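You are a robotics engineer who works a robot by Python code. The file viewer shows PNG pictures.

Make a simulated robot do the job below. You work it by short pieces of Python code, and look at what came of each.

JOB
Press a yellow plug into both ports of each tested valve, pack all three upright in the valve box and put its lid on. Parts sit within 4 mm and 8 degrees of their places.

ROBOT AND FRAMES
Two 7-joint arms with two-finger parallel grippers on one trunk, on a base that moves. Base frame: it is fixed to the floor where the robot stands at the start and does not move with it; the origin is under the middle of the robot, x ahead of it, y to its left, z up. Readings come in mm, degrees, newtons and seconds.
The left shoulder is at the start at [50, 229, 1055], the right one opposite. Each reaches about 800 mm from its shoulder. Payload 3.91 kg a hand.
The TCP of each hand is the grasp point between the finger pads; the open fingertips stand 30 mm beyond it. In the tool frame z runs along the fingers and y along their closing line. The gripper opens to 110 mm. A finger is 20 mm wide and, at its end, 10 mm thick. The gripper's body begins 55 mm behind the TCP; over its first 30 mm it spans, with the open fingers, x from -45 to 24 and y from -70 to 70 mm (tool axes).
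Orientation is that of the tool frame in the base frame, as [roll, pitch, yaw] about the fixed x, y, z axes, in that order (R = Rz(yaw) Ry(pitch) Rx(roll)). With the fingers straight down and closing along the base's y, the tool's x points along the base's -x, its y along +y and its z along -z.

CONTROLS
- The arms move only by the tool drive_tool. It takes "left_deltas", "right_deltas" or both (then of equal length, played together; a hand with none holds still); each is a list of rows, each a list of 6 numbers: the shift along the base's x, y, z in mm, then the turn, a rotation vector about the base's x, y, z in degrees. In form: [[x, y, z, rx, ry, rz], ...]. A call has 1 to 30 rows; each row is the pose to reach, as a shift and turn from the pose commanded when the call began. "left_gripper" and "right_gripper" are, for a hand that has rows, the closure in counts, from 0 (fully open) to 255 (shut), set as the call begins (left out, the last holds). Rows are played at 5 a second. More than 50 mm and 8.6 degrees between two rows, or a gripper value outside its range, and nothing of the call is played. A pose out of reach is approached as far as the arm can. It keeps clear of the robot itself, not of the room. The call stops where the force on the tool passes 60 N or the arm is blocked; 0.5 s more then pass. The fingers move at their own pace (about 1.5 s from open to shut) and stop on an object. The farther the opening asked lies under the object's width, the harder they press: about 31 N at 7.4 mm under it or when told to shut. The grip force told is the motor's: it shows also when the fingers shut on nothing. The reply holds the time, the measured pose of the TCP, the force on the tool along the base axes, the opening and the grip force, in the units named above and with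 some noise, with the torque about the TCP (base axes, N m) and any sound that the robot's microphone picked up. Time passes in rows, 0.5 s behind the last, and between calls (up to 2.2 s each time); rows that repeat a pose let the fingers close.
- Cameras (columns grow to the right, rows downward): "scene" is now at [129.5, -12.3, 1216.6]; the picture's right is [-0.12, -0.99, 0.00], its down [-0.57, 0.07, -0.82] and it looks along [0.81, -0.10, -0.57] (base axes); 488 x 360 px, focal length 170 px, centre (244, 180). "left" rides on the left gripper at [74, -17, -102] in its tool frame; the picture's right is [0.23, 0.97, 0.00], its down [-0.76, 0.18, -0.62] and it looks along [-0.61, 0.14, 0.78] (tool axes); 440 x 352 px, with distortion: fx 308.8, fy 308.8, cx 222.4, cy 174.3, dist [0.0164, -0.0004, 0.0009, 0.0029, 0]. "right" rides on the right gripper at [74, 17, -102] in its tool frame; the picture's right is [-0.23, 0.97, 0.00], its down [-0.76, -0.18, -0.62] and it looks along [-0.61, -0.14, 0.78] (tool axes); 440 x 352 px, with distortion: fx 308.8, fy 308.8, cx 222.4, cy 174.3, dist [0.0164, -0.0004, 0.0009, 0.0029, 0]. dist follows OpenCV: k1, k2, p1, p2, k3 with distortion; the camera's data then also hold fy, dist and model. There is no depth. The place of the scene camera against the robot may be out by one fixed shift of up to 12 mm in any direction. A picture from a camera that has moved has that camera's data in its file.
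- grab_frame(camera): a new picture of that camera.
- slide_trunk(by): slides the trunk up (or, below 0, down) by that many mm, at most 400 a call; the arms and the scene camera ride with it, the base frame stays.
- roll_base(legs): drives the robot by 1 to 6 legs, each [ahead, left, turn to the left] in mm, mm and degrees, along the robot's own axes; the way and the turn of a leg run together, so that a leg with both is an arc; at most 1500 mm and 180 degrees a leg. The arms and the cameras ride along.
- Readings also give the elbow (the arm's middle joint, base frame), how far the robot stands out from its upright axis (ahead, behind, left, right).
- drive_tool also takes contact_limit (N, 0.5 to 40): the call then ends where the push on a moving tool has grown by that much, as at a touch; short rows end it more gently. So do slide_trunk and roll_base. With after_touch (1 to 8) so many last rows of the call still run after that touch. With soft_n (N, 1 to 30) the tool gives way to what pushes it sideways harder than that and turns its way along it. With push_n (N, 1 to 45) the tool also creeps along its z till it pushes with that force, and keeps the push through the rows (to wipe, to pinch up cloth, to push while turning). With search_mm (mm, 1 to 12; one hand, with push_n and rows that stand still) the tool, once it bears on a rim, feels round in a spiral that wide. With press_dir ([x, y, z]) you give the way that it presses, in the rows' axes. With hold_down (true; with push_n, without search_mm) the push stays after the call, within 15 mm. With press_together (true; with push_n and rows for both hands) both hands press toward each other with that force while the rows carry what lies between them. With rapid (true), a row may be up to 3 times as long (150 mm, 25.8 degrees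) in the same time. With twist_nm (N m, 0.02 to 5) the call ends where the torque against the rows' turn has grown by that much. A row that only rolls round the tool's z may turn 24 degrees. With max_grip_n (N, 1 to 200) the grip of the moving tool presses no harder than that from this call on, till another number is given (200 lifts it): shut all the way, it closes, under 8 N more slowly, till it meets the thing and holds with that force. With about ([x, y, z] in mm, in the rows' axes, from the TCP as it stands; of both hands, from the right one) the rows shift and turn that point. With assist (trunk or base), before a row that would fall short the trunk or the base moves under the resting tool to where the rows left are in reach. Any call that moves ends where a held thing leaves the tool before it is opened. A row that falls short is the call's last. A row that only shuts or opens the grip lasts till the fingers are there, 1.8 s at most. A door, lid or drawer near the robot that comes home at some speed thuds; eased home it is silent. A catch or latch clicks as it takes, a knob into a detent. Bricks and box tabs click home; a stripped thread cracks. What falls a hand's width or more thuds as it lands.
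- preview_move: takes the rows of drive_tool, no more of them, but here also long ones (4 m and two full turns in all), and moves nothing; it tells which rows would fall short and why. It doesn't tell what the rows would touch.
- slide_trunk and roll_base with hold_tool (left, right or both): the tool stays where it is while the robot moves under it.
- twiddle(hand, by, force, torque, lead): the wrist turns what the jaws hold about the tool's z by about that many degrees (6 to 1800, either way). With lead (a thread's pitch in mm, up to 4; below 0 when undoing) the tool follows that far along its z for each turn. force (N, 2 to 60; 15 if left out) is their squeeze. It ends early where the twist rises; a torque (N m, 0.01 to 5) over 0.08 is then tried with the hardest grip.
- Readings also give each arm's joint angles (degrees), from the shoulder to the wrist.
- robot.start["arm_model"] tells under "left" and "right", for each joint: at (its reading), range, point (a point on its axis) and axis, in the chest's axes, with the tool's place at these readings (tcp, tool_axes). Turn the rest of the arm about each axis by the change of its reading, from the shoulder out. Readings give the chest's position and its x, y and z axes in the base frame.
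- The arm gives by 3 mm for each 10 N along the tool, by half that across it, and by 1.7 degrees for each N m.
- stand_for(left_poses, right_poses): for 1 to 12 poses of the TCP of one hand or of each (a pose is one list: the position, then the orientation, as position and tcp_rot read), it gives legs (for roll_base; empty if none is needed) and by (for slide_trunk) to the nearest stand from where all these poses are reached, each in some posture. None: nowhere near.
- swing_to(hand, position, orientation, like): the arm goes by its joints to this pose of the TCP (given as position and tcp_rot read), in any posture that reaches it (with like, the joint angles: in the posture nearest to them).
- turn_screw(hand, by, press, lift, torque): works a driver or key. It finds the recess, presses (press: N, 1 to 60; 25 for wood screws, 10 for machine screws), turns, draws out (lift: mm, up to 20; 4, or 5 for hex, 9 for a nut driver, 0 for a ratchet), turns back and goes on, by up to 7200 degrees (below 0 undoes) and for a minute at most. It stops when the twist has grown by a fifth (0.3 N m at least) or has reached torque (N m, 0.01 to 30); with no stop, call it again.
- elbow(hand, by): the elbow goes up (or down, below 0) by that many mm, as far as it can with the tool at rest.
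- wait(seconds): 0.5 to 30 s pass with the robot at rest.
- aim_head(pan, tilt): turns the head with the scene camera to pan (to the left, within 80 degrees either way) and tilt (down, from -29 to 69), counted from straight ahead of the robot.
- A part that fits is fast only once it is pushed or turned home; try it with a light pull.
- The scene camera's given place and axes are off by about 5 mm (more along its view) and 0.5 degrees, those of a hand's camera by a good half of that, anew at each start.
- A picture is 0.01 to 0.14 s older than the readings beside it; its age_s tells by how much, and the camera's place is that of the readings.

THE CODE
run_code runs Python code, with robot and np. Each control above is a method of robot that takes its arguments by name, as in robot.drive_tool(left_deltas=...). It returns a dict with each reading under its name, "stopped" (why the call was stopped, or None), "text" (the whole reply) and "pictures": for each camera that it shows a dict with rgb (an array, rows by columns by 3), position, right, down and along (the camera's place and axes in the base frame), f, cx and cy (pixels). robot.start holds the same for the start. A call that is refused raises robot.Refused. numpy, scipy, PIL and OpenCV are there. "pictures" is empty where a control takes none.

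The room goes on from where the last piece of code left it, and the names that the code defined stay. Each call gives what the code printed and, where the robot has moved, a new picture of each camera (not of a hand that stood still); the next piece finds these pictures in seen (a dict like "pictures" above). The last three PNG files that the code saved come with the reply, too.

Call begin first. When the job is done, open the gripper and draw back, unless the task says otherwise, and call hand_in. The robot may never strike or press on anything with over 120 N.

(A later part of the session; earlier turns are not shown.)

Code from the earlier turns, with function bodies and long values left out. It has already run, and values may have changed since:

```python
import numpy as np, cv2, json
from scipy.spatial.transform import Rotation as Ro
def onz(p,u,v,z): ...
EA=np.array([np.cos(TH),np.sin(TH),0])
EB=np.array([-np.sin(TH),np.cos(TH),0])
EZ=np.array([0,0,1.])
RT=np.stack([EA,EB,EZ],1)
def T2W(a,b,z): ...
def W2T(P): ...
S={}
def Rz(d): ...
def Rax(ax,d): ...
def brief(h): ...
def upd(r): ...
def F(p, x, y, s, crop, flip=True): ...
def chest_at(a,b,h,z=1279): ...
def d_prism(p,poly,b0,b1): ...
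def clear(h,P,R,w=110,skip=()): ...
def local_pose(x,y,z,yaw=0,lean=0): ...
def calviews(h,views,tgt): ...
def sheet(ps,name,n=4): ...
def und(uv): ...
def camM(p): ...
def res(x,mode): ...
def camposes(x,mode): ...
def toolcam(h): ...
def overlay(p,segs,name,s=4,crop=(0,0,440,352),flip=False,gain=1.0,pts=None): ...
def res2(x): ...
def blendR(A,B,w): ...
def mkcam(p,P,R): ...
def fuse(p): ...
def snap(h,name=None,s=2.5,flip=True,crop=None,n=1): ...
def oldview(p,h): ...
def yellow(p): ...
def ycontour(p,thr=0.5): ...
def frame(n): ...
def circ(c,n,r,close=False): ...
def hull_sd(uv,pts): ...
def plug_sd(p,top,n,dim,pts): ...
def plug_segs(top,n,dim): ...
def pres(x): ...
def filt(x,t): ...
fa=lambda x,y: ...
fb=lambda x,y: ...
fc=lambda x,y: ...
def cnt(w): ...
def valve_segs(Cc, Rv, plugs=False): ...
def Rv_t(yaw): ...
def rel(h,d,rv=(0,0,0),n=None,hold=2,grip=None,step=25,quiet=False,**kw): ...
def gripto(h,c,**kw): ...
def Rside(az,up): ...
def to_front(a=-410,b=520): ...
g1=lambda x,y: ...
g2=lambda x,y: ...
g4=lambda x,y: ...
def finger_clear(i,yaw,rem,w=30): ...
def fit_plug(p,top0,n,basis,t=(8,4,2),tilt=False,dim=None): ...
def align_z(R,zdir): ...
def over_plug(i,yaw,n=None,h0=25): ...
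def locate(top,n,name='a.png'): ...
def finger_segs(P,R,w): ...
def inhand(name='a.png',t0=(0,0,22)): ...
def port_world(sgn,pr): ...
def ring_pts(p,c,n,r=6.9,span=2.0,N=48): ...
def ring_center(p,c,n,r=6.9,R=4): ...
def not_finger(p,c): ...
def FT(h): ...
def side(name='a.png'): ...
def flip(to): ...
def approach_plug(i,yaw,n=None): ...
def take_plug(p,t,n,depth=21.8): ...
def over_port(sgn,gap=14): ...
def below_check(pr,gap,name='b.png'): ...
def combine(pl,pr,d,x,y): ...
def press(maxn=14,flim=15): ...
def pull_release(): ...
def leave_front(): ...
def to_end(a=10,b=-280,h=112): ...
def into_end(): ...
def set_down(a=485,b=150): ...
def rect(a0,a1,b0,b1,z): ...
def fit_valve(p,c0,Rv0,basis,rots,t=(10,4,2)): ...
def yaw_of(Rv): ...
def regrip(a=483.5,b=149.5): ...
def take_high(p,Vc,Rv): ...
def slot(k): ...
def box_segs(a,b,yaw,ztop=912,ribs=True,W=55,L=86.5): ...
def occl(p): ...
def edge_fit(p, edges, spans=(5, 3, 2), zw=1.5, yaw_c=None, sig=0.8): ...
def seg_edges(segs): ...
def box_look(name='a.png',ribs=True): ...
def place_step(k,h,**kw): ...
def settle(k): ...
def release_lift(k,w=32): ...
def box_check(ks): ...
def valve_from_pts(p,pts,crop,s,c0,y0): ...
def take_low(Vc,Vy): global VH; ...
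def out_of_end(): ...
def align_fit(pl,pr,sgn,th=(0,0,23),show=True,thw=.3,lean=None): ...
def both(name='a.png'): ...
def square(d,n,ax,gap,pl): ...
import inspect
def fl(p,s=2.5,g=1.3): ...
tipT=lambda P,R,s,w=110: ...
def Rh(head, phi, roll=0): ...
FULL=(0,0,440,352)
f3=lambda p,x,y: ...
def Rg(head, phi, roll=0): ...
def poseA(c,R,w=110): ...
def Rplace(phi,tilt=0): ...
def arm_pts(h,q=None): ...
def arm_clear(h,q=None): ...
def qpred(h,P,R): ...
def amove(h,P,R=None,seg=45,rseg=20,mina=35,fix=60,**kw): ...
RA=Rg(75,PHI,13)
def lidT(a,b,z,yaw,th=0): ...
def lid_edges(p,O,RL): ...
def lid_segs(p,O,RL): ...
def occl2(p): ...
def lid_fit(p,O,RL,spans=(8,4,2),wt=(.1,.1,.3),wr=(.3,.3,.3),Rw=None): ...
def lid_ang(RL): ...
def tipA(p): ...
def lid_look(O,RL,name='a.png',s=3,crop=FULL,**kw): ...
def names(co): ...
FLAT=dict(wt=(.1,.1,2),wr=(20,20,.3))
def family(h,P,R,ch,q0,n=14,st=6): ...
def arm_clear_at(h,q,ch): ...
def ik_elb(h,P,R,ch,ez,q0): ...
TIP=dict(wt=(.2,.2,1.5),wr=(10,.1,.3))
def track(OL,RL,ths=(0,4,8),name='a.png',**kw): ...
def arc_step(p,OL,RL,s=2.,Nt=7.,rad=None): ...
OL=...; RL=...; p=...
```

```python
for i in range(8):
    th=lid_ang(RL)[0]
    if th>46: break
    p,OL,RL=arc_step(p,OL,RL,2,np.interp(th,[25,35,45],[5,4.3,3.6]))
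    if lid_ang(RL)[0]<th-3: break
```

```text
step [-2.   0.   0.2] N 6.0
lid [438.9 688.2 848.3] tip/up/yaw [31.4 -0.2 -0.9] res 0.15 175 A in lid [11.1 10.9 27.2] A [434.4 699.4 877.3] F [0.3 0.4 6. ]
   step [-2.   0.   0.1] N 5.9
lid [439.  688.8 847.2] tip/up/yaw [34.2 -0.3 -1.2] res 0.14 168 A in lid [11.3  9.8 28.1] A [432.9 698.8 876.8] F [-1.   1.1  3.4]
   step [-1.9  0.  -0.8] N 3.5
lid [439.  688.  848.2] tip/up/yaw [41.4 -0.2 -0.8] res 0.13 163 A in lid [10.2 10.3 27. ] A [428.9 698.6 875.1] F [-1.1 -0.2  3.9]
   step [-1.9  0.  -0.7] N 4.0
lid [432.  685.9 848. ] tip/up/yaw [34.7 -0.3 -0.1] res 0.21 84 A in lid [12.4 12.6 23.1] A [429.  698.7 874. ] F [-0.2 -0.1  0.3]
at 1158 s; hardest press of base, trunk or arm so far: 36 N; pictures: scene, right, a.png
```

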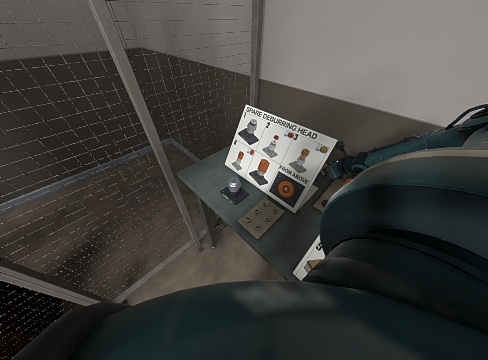

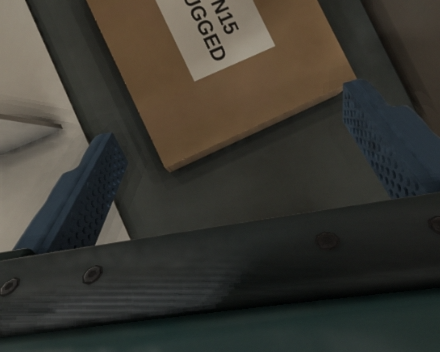

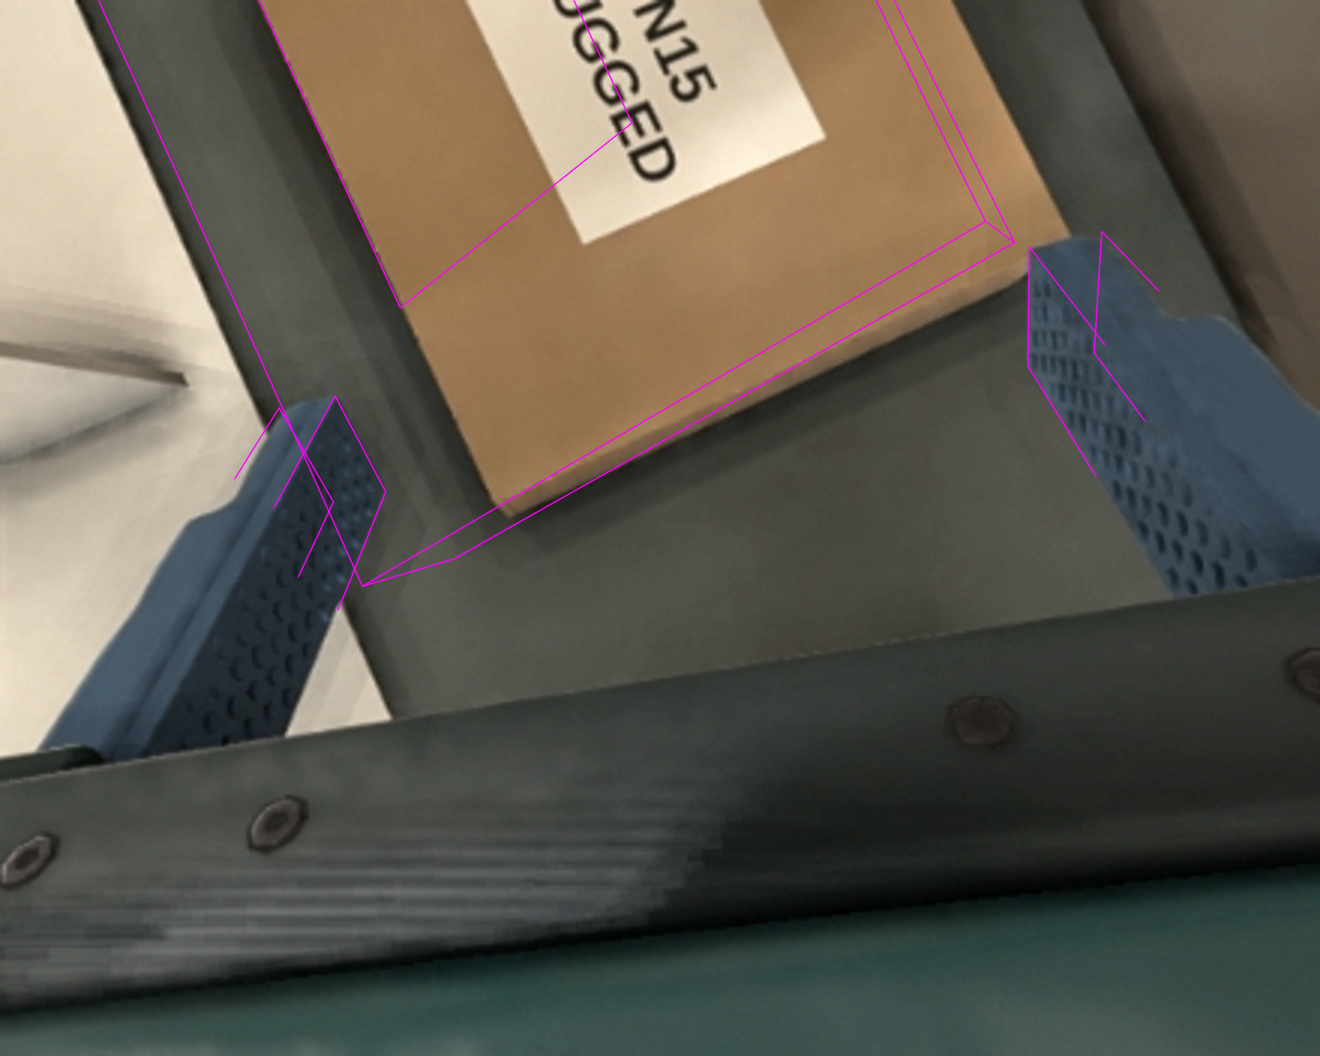

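```python
c1_=onz(*F(p,492,497,3,FULL,False),874); c2_=onz(*F(p,260,0,3,FULL,False),874); d_=(c2_-c1_)@RT; print(W2T(c1_),np.degrees(np.arctan2(-d_[0],d_[1])))
OL,RL=lidT(*W2T(c1_)[:2],849,np.degrees(np.arctan2(-d_[0],d_[1])))
rel('right',[0,0,16],quiet=True)
p,OL,RL=lid_look(OL,RL,**FLAT)
```

```text
[445.74 690.17 874.  ] 0.24225084340913408
lid [446.8 689.3 849.8] tip/up/yaw [0.  0.  0.4] res 0.14 194 A in lid [-16.4  10.8  39.7] A [430.3 700.  889.5] F [ 0.1 -0.   0.2]
at 1160 s; hardest press of base, trunk or arm so far: 36 N; pictures: scene, right, a.png
```

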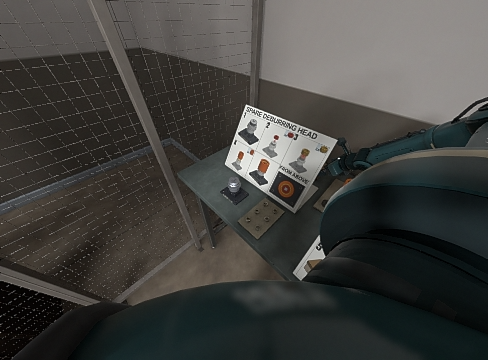

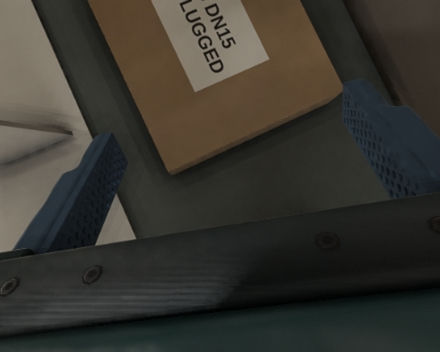

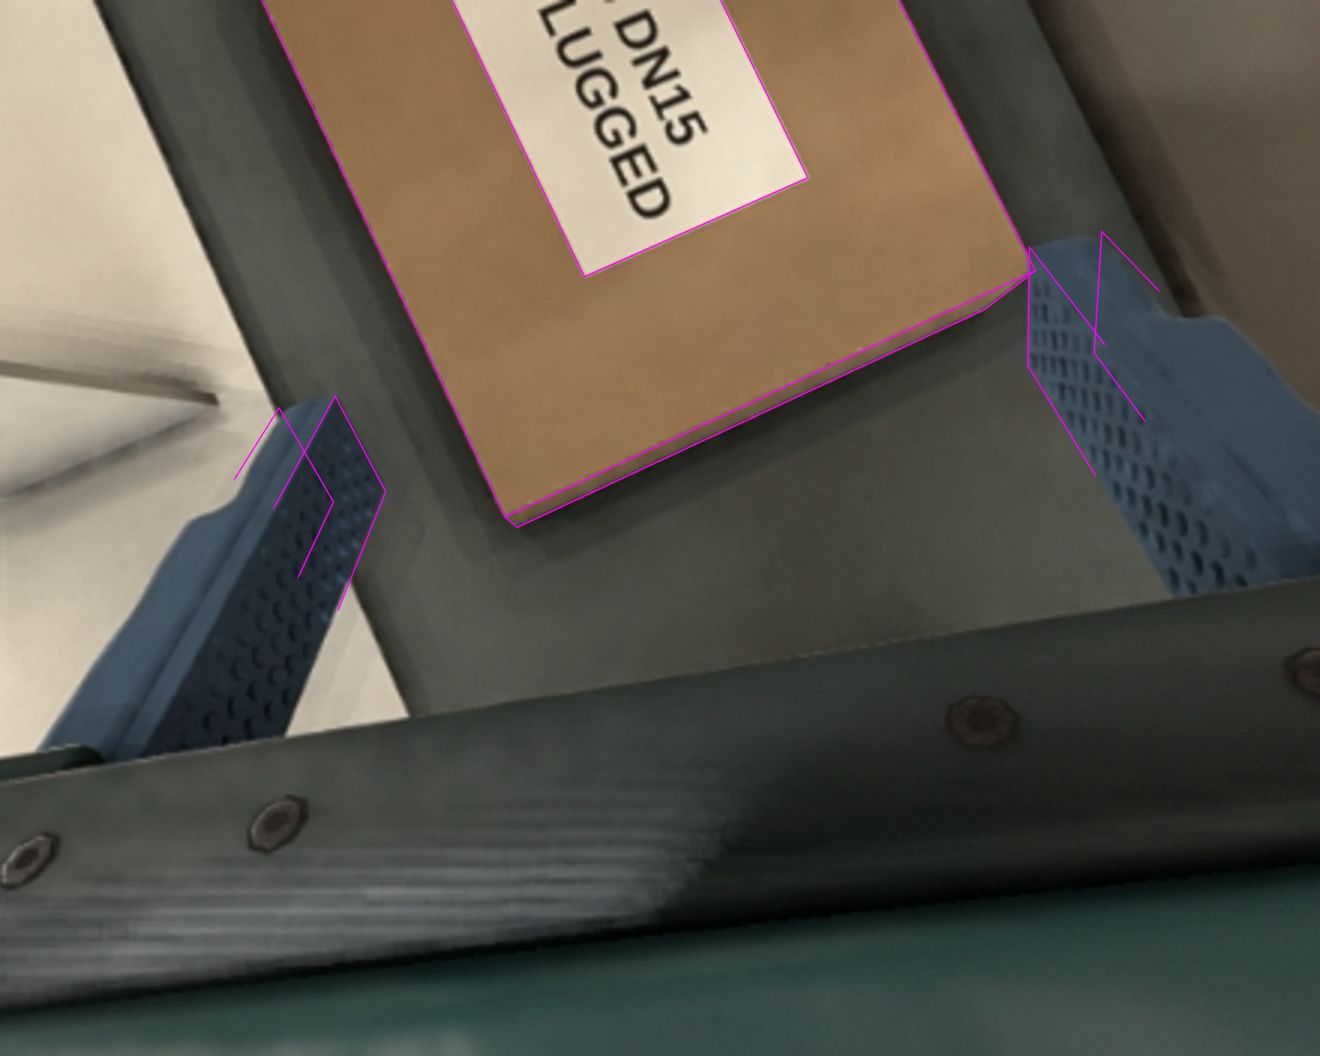

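```python
def engage(p,OL,RL,u=9.,v=11.5,N=8):
    rel('right',OL+RL@np.array([u,v,36])-tipA(p),Ro.from_matrix(RA@p['R'].T).as_rotvec(degrees=True),quiet=True,hold=3)
    p,OL,RL=lid_look(OL,RL,None,**FLAT)
    rel('right',OL+RL@np.array([u,v,30])-tipA(p),quiet=True,hold=3)
    p,OL,RL=lid_look(OL,RL,None,**FLAT)
    for i in range(10):
        rel('right',[0,0,-1.4],quiet=True,hold=3); print(FT('right'),end=' ')
        if FT('right')[2]>N: break
    return lid_look(OL,RL,**FLAT)
p,OL,RL=engage(p,OL,RL)
print(S['right_joint angles'],arm_clear('right'))
```

```text
lid [446.5 687.7 849.6] tip/up/yaw [0.  0.  0.4] res 0.1 195 A in lid [ 7.9  9.4 36.2] A [454.3 697.1 885.8] F [ 0.3  0.2 -0.3]
lid [446.1 688.7 848.8] tip/up/yaw [-0.   0.   0.4] res 0.09 193 A in lid [ 8.9 11.8 30.1] A [454.9 700.6 879. ] F [-0.5  0.4 -0.6]
[-0.6  0.1  0.5] [ 0.2 -0.1  1.6] [0.5 0.2 4.1] [ 0.3 -1.3  7.4] [ 0.2 -2.5 10. ] lid [446.1 689.1 849. ] tip/up/yaw [0.  0.  0.5] res 0.08 189 A in lid [ 9.7 12.7 27.9] A [455.7 701.9 876.9] F [ 0.3 -3.1 10.9]
[-34.9, 93.1, -17.9, 69.1, 25.5, 10.3, -115.7] (60.3, 'card2')
at 1168 s; hardest press of base, trunk or arm so far: 36 N; pictures: scene, right, a.png
```

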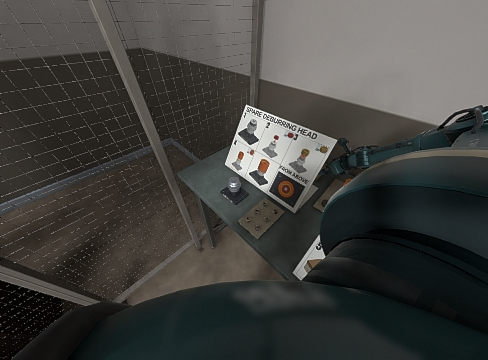

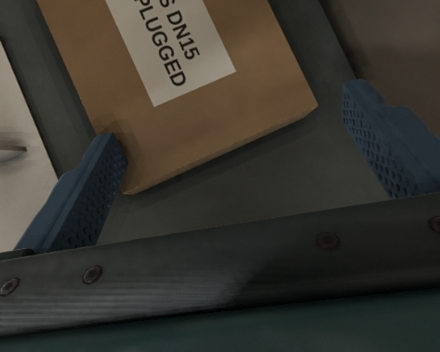

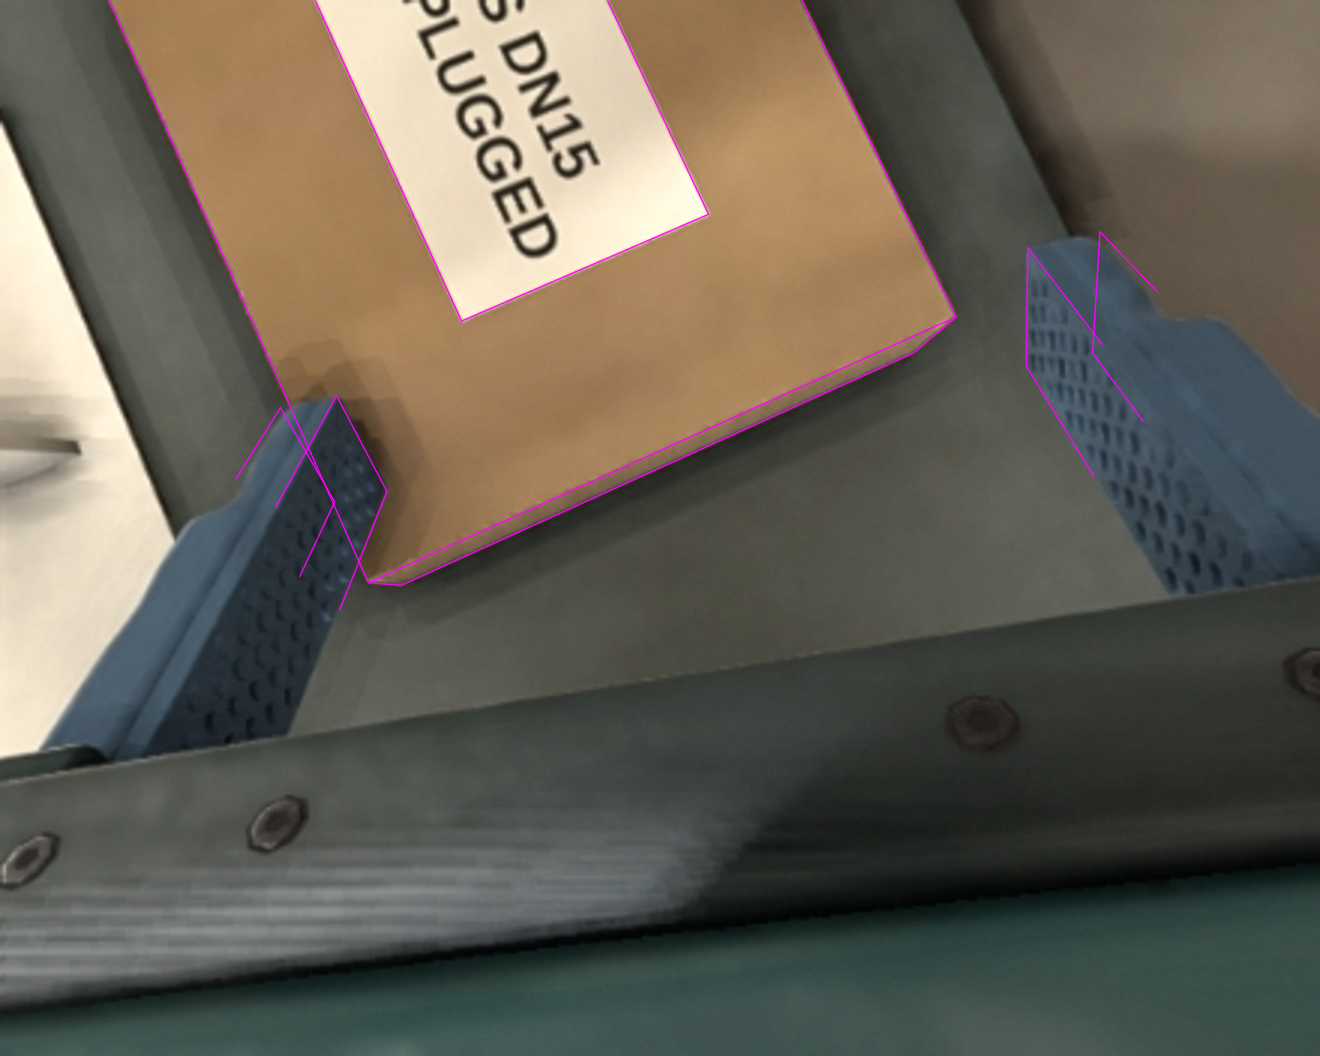

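```python
al=RL.T@(tipA(p)-OL); assert 6.5<al[0]<11.5 and FT('right')[2]>6, al
for i in range(12):
    th=lid_ang(RL)[0]
    if th>25: break
    p,OL,RL=arc_step(p,OL,RL,2,np.interp(th,[0,15,25],[9,9,7.5]))
    if lid_ang(RL)[0]<th-3: break
```

```text
step [-1.7  0.   1.1] N 10.4
lid [446.  689.9 849.2] tip/up/yaw [1.  0.1 0.4] res 0.11 190 A in lid [ 9.7 12.8 27.8] A [455.1 702.6 877.2] F [ 1.9 -1.6  8.5]
   step [-2.   0.   0.4] N 8.7
lid [444.9 688.2 848.4] tip/up/yaw [3.1 0.1 0.4] res 0.1 179 A in lid [ 9.7 12.8 27.1] A [453.1 701.  876. ] F [2.  0.  6.5]
   step [-2.2  0.  -0.3] N 6.8
lid [445.3 689.3 848.3] tip/up/yaw [7.5 0.1 0.3] res 0.08 173 A in lid [10.  12.7 27.4] A [451.6 702.  876.8] F [ 1.6 -0.3  6.8]
   step [-2.1  0.  -0.4] N 7.0
lid [445.  689.5 848.7] tip/up/yaw [10.9  0.2  0.2] res 0.1 158 A in lid [10.2 12.7 27.5] A [449.8 702.1 877.7] F [ 1.9 -1.2  7.2]
   step [-2.1  0.  -0.4] N 7.4
lid [445.  689.1 847.5] tip/up/yaw [16.   0.1  0. ] res 0.12 164 A in lid [10.3 12.7 27. ] A [447.4 701.7 876.3] F [ 1.9 -0.7  9.1]
   step [-2.   0.   0.2] N 9.2
lid [443.5 689.8 848.3] tip/up/yaw [22.2  0.1  0.1] res 0.12 165 A in lid [10.6 12.7 27.3] A [442.9 702.4 877.7] F [ 0.8 -0.7  8.9]
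   step [-2.   0.   0.3] N 8.9
lid [444.2 689.9 849.3] tip/up/yaw [29.4  0.1  0.1] res 0.16 165 A in lid [10.9 12.6 27.2] A [440.3 702.5 878.4] F [-1.  -0.9  8.3]
at 1176 s; hardest press of base, trunk or arm so far: 36 N; pictures: scene, right, a.png
```

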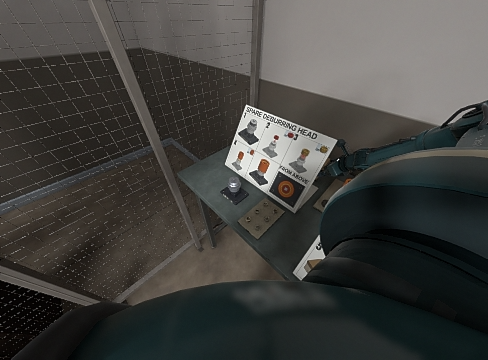

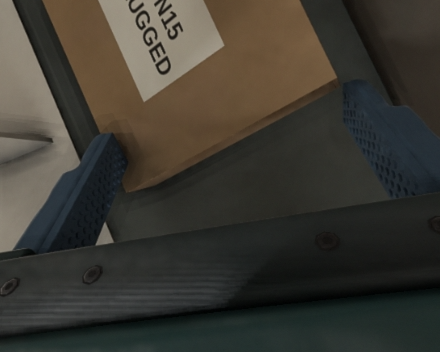

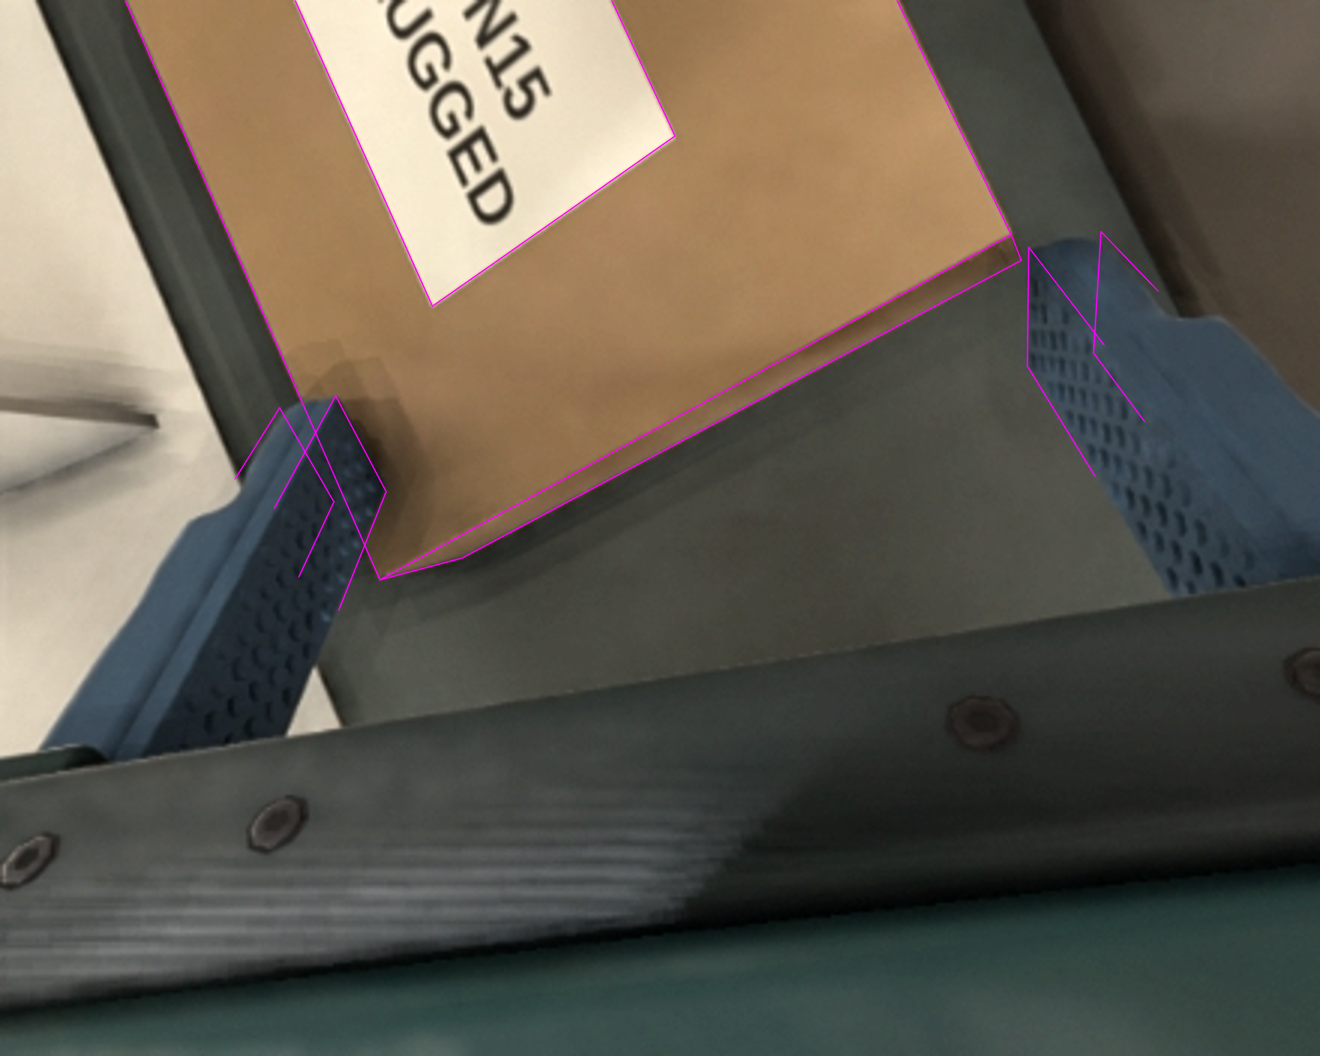

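```python
path=[(-2,-.1),(-4,-.6),(-6,-1.5),(-7.6,-2.8),(-9,-4.5),(-10,-6.3),(-10.8,-8.2),(-11.4,-10),(-12,-11.8)]
rows=[[*map(float,x_*EA+z_*EZ),0.,0.,0.] for x_,z_ in path]; rows+=[rows[-1]]*3
r=upd(robot.drive_tool(right_deltas=rows)); brief('right')
p=snap('right','a.png',3,flip=False,n=2); print(W2T(tipA(p)))
```

```text
right T [471.8 677.9 900.8] W [1082.   372.4  900.8] rpy [162.7, -40.6, 55.7] F [-0.4, 0.6, 0.5] w 109.9 g 0.1 elbT [ 280.  409. 1264.]
[429.53 702.03 860.47]
at 1179 s; hardest press of base, trunk or arm so far: 36 N; pictures: scene, right, a.png
```

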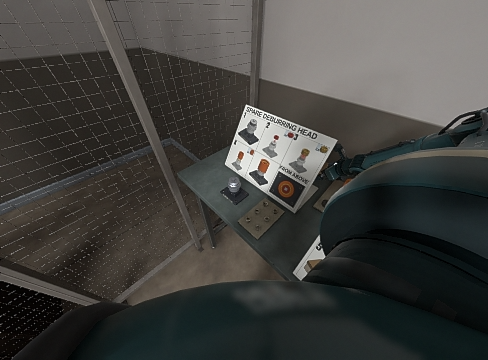

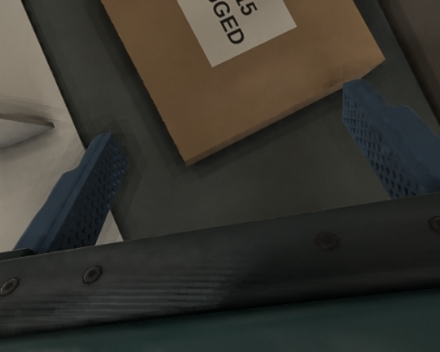

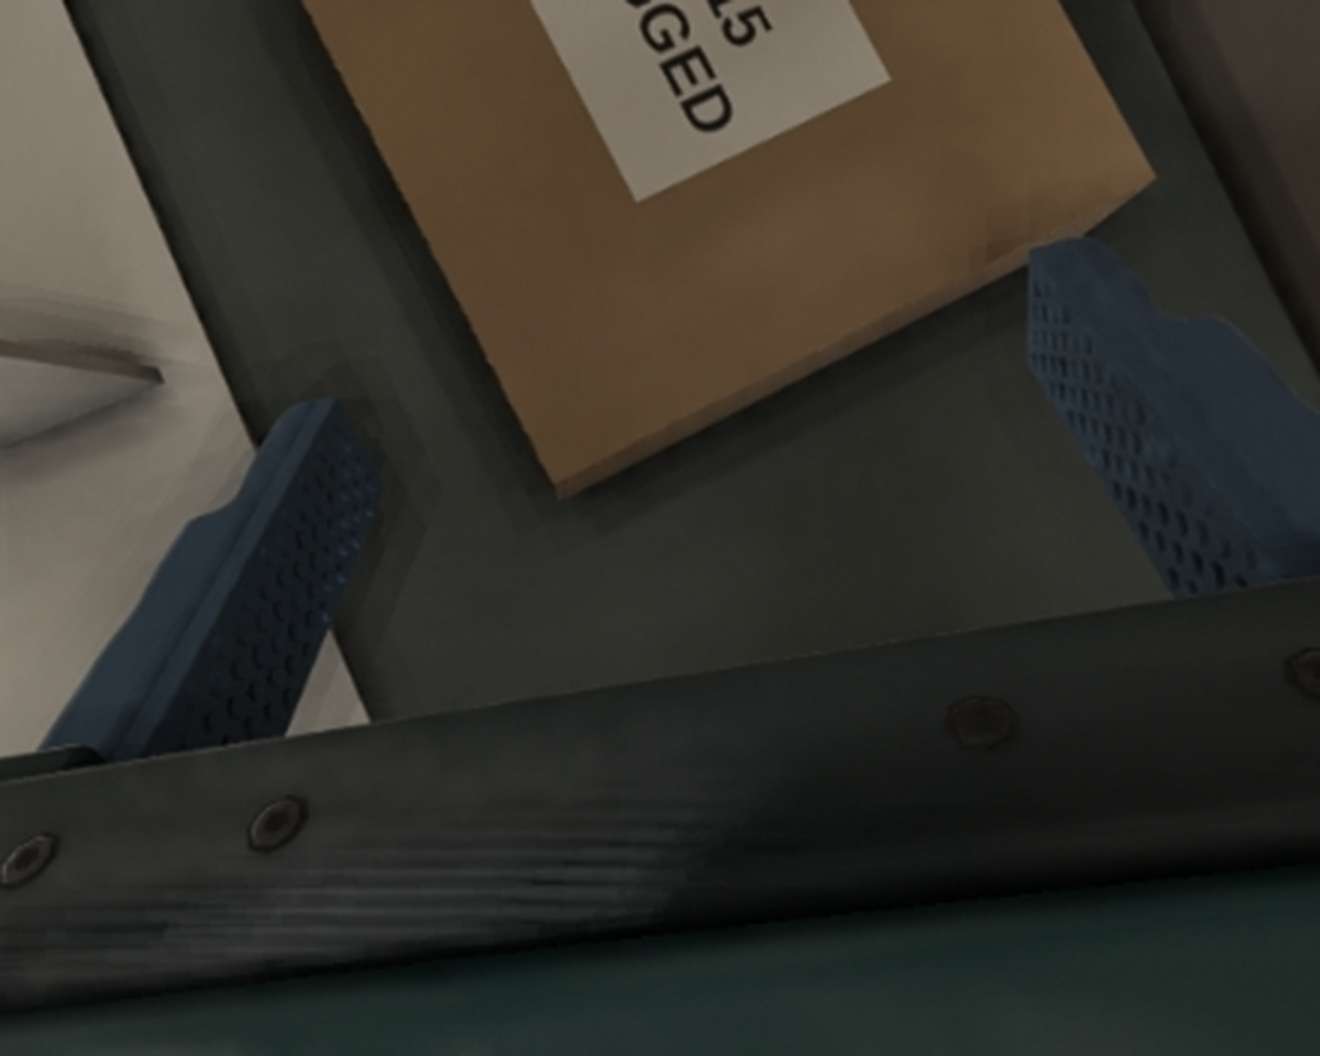

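```python
c1_=onz(*F(p,556,483,3,FULL,False),874); c2_=onz(*F(p,303,0,3,FULL,False),874); d_=(c2_-c1_)@RT
OL,RL=lidT(*W2T(c1_)[:2],849,np.degrees(np.arctan2(-d_[0],d_[1])))
rel('right',[0,0,45]-4*EB,quiet=True)
p,OL,RL=lid_look(OL,RL,**FLAT)
a0,b0,_=W2T(OL); yw=lid_ang(RL)[2]
PS=[('tip',T2W(a0+9,b0+18,876),Rg(67+yw,72,13),110),('t36',T2W(a0-7,b0+18,877),Rg(67+yw,72,0),110),('yaw',T2W(a0-7,b0+18,877),Rg(90+yw,72,0),110),('end',T2W(a0-15,b0+18,915),Rg(90+yw,72,0),25),('re',T2W(a0-15,b0+22,880),Rg(90+yw,40,0),32)]
for n,c_,R_,w in PS: print(n,clear('right',poseA(c_,R_,w),R_,w,skip=('table',)))
for base in [(-262,440,80),(-255,520,80),(-255,560,70),(-255,600,65),(-255,560,85)]:
    ch=chest_at(*base); print(base)
    for n,c_,R_,w in PS:
        q,e,el=ik_elb('right',poseA(c_,R_,w),R_,ch,1260,[50,75,-80,55,-40,45,-60]); print('   ',n,q.round(0),round(e,1),el.round(0),arm_clear_at('right',q,ch))
```

```text
lid [457.7 688.6 849.7] tip/up/yaw [0.  0.  3.1] res 0.12 196 A in lid [-27.3   9.3  55.4] A [430.  696.4 905. ] F [0.1 0.5 0.6]
tip (22.0, 'wall')
t36 (30.2, 'wall')
yaw (20.1, 'wall')
end (27.5, 'card2')
re (26.5, 'parts')
(-262, 440, 80)
    tip [  83.   80. -124.   58.  -77.   34.  -13.] 0.0 [ 282.  465. 1259.] (-1, 'card2')
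    t36 [  87.   75. -141.   47.  -32.   38.  -42.] 0.0 [ 279.  491. 1259.] (20, 'card2')
    yaw [  78.   65. -145.   29.   -8.   52.  -77.] 3.0 [ 267.  534. 1233.] (8, 'card2')
    end [  73.   84. -104.   61.  -60.   50.  -48.] 0.0 [ 282.  445. 1259.] (15, 'card2')
    re [  77.   79. -145.   53.   40.   45. -125.] 0.5 [ 281.  460. 1248.] (59, 'parts')
(-255, 520, 80)
    tip [ 103.   95. -140.   70.  -88.   35.  -13.] 0.0 [ 283.  465. 1261.] (0, 'card2')
    t36 [ 40.  90. -85.  60. -49.  37. -40.] 0.2 [ 287.  489. 1266.] (23, 'card2')
    yaw [  85.   81. -139.   47.  -25.   46.  -76.] 0.0 [ 289.  536. 1259.] (18, 'card2')
    end [ 102.   99. -129.   72.  -67.   50.  -49.] 0.0 [ 279.  448. 1260.] (14, 'card2')
    re [  14.   90.  -81.   60.   37.   47. -130.] 0.1 [ 286.  484. 1259.] (59, 'parts')
(-255, 560, 70)
    tip [  74.   85. -110.   70.  -88.   35.  -13.] 0.0 [ 281.  465. 1259.] (-1, 'card2')
    t36 [  82.   81. -125.   59.  -52.   39.  -39.] 0.0 [ 284.  485. 1259.] (22, 'card2')
    yaw [  88.   70. -145.   46.  -21.   47.  -78.] 0.0 [ 287.  540. 1259.] (16, 'card2')
    end [ 48.  87. -76.  71. -67.  50. -50.] 0.0 [ 277.  450. 1260.] (14, 'card2')
    re [  81.   81. -145.   59.   31.   47. -127.] 0.2 [ 282.  476. 1254.] (59, 'parts')
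(-255, 600, 65)
    tip [  79.   82. -115.   70.  -87.   35.  -16.] 0.0 [ 274.  472. 1259.] (-2, 'card2')
    t36 [  84.   78. -127.   59.  -52.   39.  -42.] 0.0 [ 279.  492. 1259.] (20, 'card2')
    yaw [  88.   67. -145.   46.  -22.   47.  -80.] 0.0 [ 284.  547. 1259.] (14, 'card2')
    end [ 67.  85. -94.  72. -67.  51. -52.] 0.0 [ 270.  456. 1260.] (12, 'card2')
    re [  81.   79. -145.   58.   29.   48. -127.] 0.3 [ 276.  484. 1252.] (59, 'parts')
(-255, 560, 85)
    tip [  94.  109. -129.   73.  -88.   34.  -20.] 0.0 [ 267.  480. 1260.] (-4, 'card2')
    t36 [  94.  105. -135.   63.  -54.   40.  -44.] 0.0 [ 274.  500. 1260.] (18, 'card2')
    yaw [  94.   95. -145.   51.  -30.   47.  -79.] 0.0 [ 285.  549. 1262.] (14, 'card2')
    end [  95.  112. -122.   75.  -68.   52.  -55.] 0.0 [ 261.  465. 1260.] (10, 'card2')
    re [ -10.   92.  -80.   58.   60.   61. -142.] 0.5 [ 287.  564. 1268.] (37, 'card2')
at 1181 s; hardest press of base, trunk or arm so far: 36 N; pictures: scene, right, a.png
```

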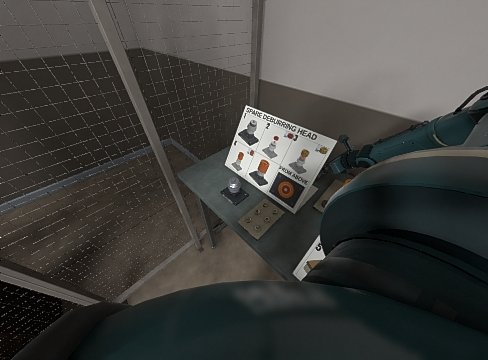

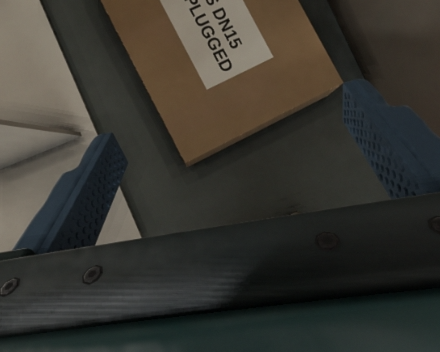

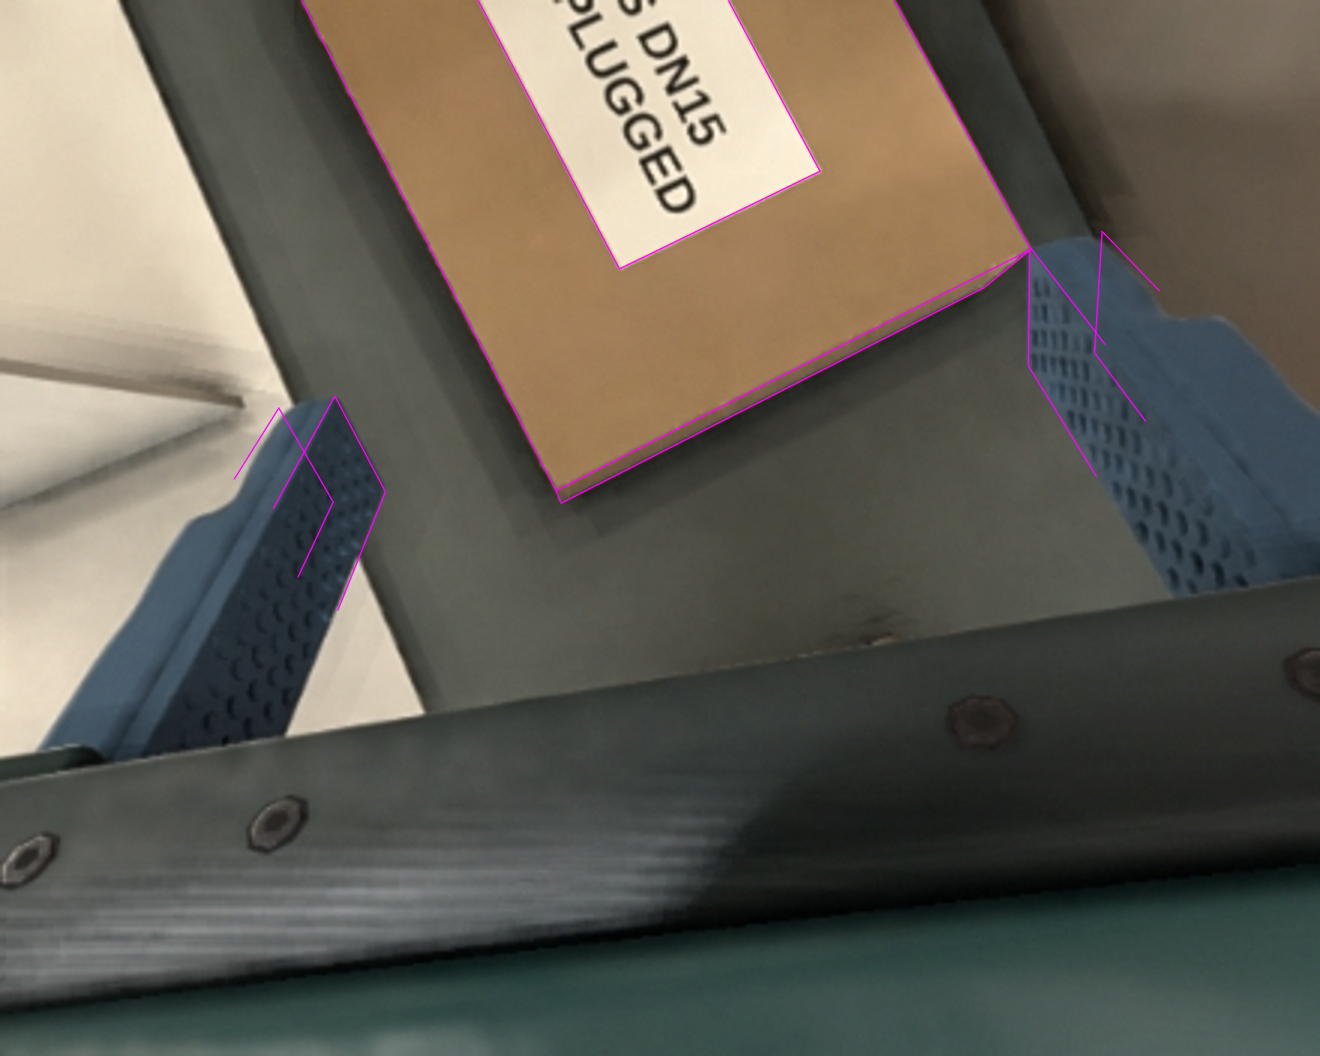

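```python
a0,b0,yw=456,638,2
for ph in (72,68):
  PS=[('tip',T2W(a0+9,b0+19,876),Rg(67+yw,ph,13),110),('t36',T2W(a0-7,b0+19,877),Rg(67+yw,ph,0),110),('yaw',T2W(a0-7,b0+19,877),Rg(90+yw,ph,0),110),('end',T2W(a0-15,b0+19,915),Rg(90+yw,ph,0),25),('re',T2W(a0-15,b0+22,905),Rg(90+yw,40,0),32)]
  print(ph,[(n,clear('right',poseA(c_,R_,w),R_,w,skip=('table',))) for n,c_,R_,w in PS])
  for base in [(-262,440,80),(-255,400,75),(-255,480,65),(-250,520,55)]:
    ch=chest_at(*base); print(base)
    for n,c_,R_,w in PS:
        q,e,el=ik_elb('right',poseA(c_,R_,w),R_,ch,1245,[50,75,-80,55,-40,45,-60]); print('   ',n,q.round(0),round(e,1),el.round(0),arm_clear_at('right',q,ch))
```

```text
72 [('tip', (24.2, 'wall')), ('t36', (31.1, 'wall')), ('yaw', (22.2, 'wall')), ('end', (25.9, 'card2')), ('re', (26.5, 'parts'))]
(-262, 440, 80)
    tip [-18.  86. -14.  66. -91.  39. -11.] 0.1 [ 278.  405. 1246.] (31, 'card2')
    t36 [ 26.  86. -64.  56. -58.  42. -34.] 0.0 [ 280.  422. 1246.] (59, 'card2')
    yaw [  74.   77. -126.   40.  -27.   49.  -73.] 0.1 [ 280.  478. 1244.] (34, 'wall')
    end [ 116.   94. -145.   68.  -65.   50.  -47.] 0.8 [ 278.  396. 1261.] (37, 'card2')
    re [  91.   94. -145.   63.   20.   41. -118.] 0.1 [ 276.  388. 1263.] (77, 'wall')
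(-255, 400, 75)
    tip [  72.   76. -105.   60.  -89.   39.   -7.] 0.0 [ 288.  396. 1245.] (32, 'card2')
    t36 [  76.   73. -117.   50.  -54.   41.  -31.] 0.0 [ 287.  412. 1244.] (60, 'wall')
    yaw [  81.   60. -145.   32.  -12.   50.  -73.] 0.9 [ 275.  475. 1236.] (35, 'wall')
    end [ 64.  79. -88.  62. -70.  52. -42.] 0.0 [ 288.  379. 1245.] (37, 'card2')
    re [  52.   84.  -98.   62.    7.   35. -107.] 0.0 [ 285.  349. 1244.] (75, 'card1')
(-255, 480, 65)
    tip [  75.   73. -108.   64.  -91.   39.   -9.] 0.0 [ 281.  401. 1245.] (31, 'card2')
    t36 [  78.   70. -117.   54.  -57.   42.  -32.] 0.0 [ 282.  418. 1245.] (60, 'card2')
    yaw [  84.   57. -143.   37.  -19.   49.  -74.] 0.1 [ 278.  481. 1244.] (34, 'wall')
    end [ 70.  76. -94.  66. -71.  53. -44.] 0.0 [ 279.  386. 1245.] (37, 'card2')
    re [  69.   79. -114.   62.    5.   38. -108.] 0.0 [ 275.  362. 1244.] (74, 'card1')
(-250, 520, 55)
    tip [  81.   62. -115.   61.  -88.   39.  -12.] 0.0 [ 274.  408. 1245.] (30, 'card2')
    t36 [  82.   58. -124.   51.  -53.   42.  -36.] 0.0 [ 275.  427. 1245.] (58, 'card2')
    yaw [  83.   46. -145.   33.  -16.   51.  -76.] 0.8 [ 268.  488. 1237.] (35, 'wall')
    end [  78.   65. -104.   64.  -69.   53.  -46.] 0.0 [ 273.  392. 1245.] (37, 'card2')
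    re [  80.   68. -127.   60.    7.   40. -110.] 0.0 [ 269.  370. 1244.] (73, 'card1')
68 [('tip', (24.6, 'wall')), ('t36', (34.9, 'wall')), ('yaw', (22.0, 'wall')), ('end', (28.5, 'card2')), ('re', (26.5, 'parts'))]
(-262, 440, 80)
    tip [ 105.   91. -145.   68.  -84.   29.  -11.] 0.4 [ 279.  406. 1265.] (38, 'card2')
    t36 [ -8.  86. -30.  59. -56.  37. -36.] 0.1 [ 278.  409. 1246.] (66, 'wall')
    yaw [  72.   78. -125.   41.  -21.   47.  -78.] 0.1 [ 280.  469. 1244.] (33, 'wall')
    end [ 118.   96. -145.   69.  -64.   48.  -51.] 0.5 [ 275.  383. 1254.] (45, 'card2')
    re [  91.   94. -145.   63.   20.   41. -118.] 0.1 [ 276.  388. 1263.] (77, 'wall')
(-255, 400, 75)
    tip [  68.   79. -102.   63.  -90.   34.   -6.] 0.0 [ 288.  382. 1245.] (38, 'card2')
    t36 [  73.   76. -113.   54.  -54.   37.  -32.] 0.0 [ 288.  396. 1244.] (66, 'wall')
    yaw [  81.   62. -145.   34.   -7.   48.  -78.] 0.6 [ 278.  465. 1238.] (34, 'wall')
    end [ 58.  81. -84.  64. -66.  49. -45.] 0.0 [ 287.  368. 1245.] (46, 'card2')
    re [  52.   84.  -98.   62.    7.   35. -107.] 0.0 [ 285.  349. 1244.] (75, 'card1')
(-255, 480, 65)
    tip [  73.   75. -106.   67.  -91.   34.   -9.] 0.0 [ 280.  388. 1245.] (38, 'card2')
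    t36 [  76.   72. -115.   57.  -56.   37.  -34.] 0.0 [ 281.  403. 1245.] (66, 'wall')
    yaw [  83.   59. -142.   39.  -14.   47.  -79.] 0.1 [ 280.  470. 1244.] (34, 'wall')
    end [ 68.  77. -93.  67. -67.  49. -48.] 0.0 [ 278.  376. 1245.] (46, 'card2')
    re [  69.   79. -114.   62.    5.   38. -108.] 0.0 [ 275.  362. 1244.] (74, 'card1')
(-250, 520, 55)
    tip [  80.   64. -114.   64.  -88.   34.  -12.] 0.0 [ 273.  394. 1245.] (38, 'card2')
    t36 [  82.   61. -122.   54.  -52.   37.  -38.] 0.0 [ 274.  412. 1245.] (66, 'wall')
    yaw [  83.   48. -145.   35.  -11.   50.  -81.] 0.6 [ 270.  478. 1237.] (34, 'wall')
    end [  78.   67. -104.   65.  -65.   50.  -50.] 0.0 [ 271.  381. 1245.] (46, 'card2')
    re [  80.   68. -127.   60.    7.   40. -110.] 0.0 [ 269.  370. 1244.] (73, 'card1')
at 1181 s; hardest press of base, trunk or arm so far: 36 N; pictures: none, as the robot has not moved
```

```python
Rd=Rg(93,55); w=70
amove('right',poseA(OL+RL@np.array([20,45,60]),Rd,w),Rd,grip=cnt(w),w=110,minc=12)
p,OL,RL=lid_look(OL,RL,None,**FLAT)
rel('right',OL+RL@np.array([20,45,31])-tipA(p),hold=3)
for i in range(10):
    rel('right',[0,0,-1.5],quiet=True,hold=3); print(FT('right'),end=' ')
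    if FT('right')[2]>4: break
p,OL,RL=lid_look(OL,RL,**FLAT); print(arm_clear('right'),S['right_joint angles'])
```

```text
Traceback (most recent call last):
  File "code173", line 2, in <module>
    amove('right',poseA(OL+RL@np.array([20,45,60]),Rd,w),Rd,grip=cnt(w),w=110,minc=12)
    ~~~~~^^^^^^^^^^^^^^^^^^^^^^^^^^^^^^^^^^^^^^^^^^^^^^^^^^^^^^^^^^^^^^^^^^^^^^^^^^^^^
  File "code155", line 20, in amove
    if a[0]<mina: raise Exception(f'arm clearance {a}')
                  ^^^^^^^^^^^^^^^^^^^^^^^^^^^^^^^^^^^^^
Exception: arm clearance (32.5, 'card2')
at 1182 s; hardest press of base, trunk or arm so far: 36 N; pictures: scene
```

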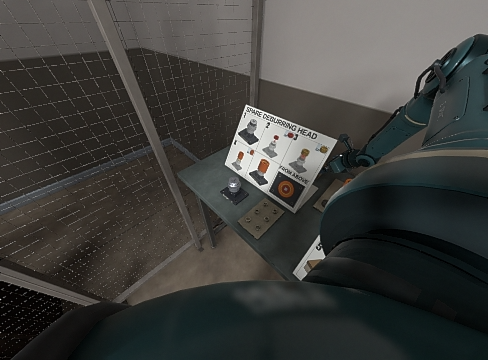

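```python
exec(inspect.getsource(amove).replace("a[1].startswith('card')","a[1]=='card1'"))
brief('right'); print(arm_clear('right'),S['right_joint angles'])
Rd=Rg(93,50); w=70
for c_ in (OL+RL@np.array([20,35,60]),OL+RL@np.array([20,35,27]),OL+RL@np.array([20,-16,27])):
    P=poseA(c_,Rd,w); print(clear('right',P,Rd,w,skip=('table',)),arm_clear('right',qpred('right',P,Rd)))
amove('right',poseA(OL+RL@np.array([20,35,60]),Rd,w),Rd,grip=cnt(w),w=110,minc=12,mina=30)
p,OL,RL=lid_look(OL,RL,None,**FLAT)
rel('right',OL+RL@np.array([20,35,31])-tipA(p),hold=3)
for i in range(10):
    rel('right',[0,0,-1.5],quiet=True,hold=3); print(FT('right'),end=' ')
    if FT('right')[2]>4: break
p,OL,RL=lid_look(OL,RL,**FLAT); print(arm_clear('right'),S['right_joint angles'])
```

```text
right T [471.6 671.9 945.3] W [1078.7  367.4  945.3] rpy [162.7, -40.7, 55.7] F [0.1, 0.5, 0.1] w 109.9 g 0.1 elbT [ 271.  492. 1342.]
(40.7, 'card2') [-43.8, 114.8, -34.7, 82.2, 97.0, 25.3, -163.0]
(14.8, 'wall') (17.6, 'wall')
(14.8, 'wall') (17.3, 'wall')
(12.0, 'wall') (13.4, 'wall')
Traceback (most recent call last):
  File "code174", line 6, in <module>
    amove('right',poseA(OL+RL@np.array([20,35,60]),Rd,w),Rd,grip=cnt(w),w=110,minc=12,mina=30)
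    ~~~~~^^^^^^^^^^^^^^^^^^^^^^^^^^^^^^^^^^^^^^^^^^^^^^^^^^^^^^^^^^^^^^^^^^^^^^^^^^^^^^^^^^^^^
Exception: arm clearance (17.6, 'wall')
at 1183 s; hardest press of base, trunk or arm so far: 36 N; pictures: scene, right
```

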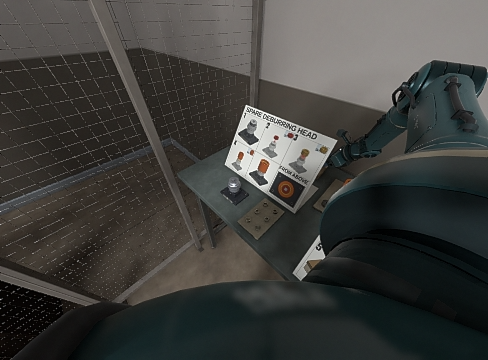

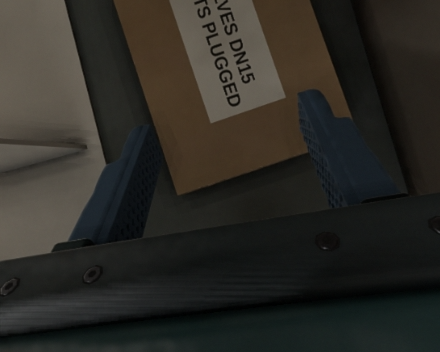

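```python
brief('right'); print(arm_clear('right'),S['right_joint angles'])
upd(robot.elbow(hand='right',by=float(1275-W2T(S['right_elbow'])[2]))); brief('right'); print(arm_clear('right'),S['right_joint angles'])
Rd=Rg(85,50); w=70
for c_ in (OL+RL@np.array([15,40,60]),OL+RL@np.array([15,40,27]),OL+RL@np.array([15,-11,27])):
    P=poseA(c_,Rd,w); print(clear('right',P,Rd,w,skip=('table',)),arm_clear('right',qpred('right',P,Rd)))
amove('right',poseA(OL+RL@np.array([15,40,55]),Rd,w),Rd,minc=15,mina=30)
p,OL,RL=lid_look(OL,RL,**FLAT)
```

```text
right T [491. 694. 943.] W [1106.7  376.4  943. ] rpy [171.0, -40.1, 59.3] F [-1.2, -0.1, -0.8] w 69.8 g 0.0 elbT [ 273.  518. 1311.]
(42.4, 'card2') [-61.6, 115.2, -23.1, 64.3, 66.2, 36.7, -129.2]
right T [491.2 694.  942.9] W [1106.9  376.2  942.9] rpy [170.9, -40.1, 59.2] F [0.2, 0.5, -0.2] w 69.8 g 0.0 elbT [ 280.  428. 1277.]
(56.2, 'card2') [-37.8, 96.1, -13.5, 64.6, 5.1, 24.2, -96.3]
(31.4, 'wall') (43.0, 'wall')
(31.3, 'wall') (45.1, 'wall')
(16.0, 'parts') (45.3, 'wall')
right T [504.7 715.2 933. ] W [1129.4  387.5  933. ] rpy [-179.5, -40.1, 53.9] F [-0.3, -0.5, -0.3] w 69.8 g 0.0 elbT [ 270.  427. 1192.]
   clear (31.4, 'wall') arm (29.7, 'card1') min 29.7 [7.3, 77.7, -26.4, 48.1, -46.4, 44.4, -67.5]
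lid [456.5 688.9 849.8] tip/up/yaw [0.  0.  3.1] res 0.09 168 A in lid [16.4 39.4 54.6] A [470.7 729.1 904.5] F [-0.1 -0.8  0. ]
at 1188 s; hardest press of base, trunk or arm so far: 36 N; pictures: scene, right, a.png
```

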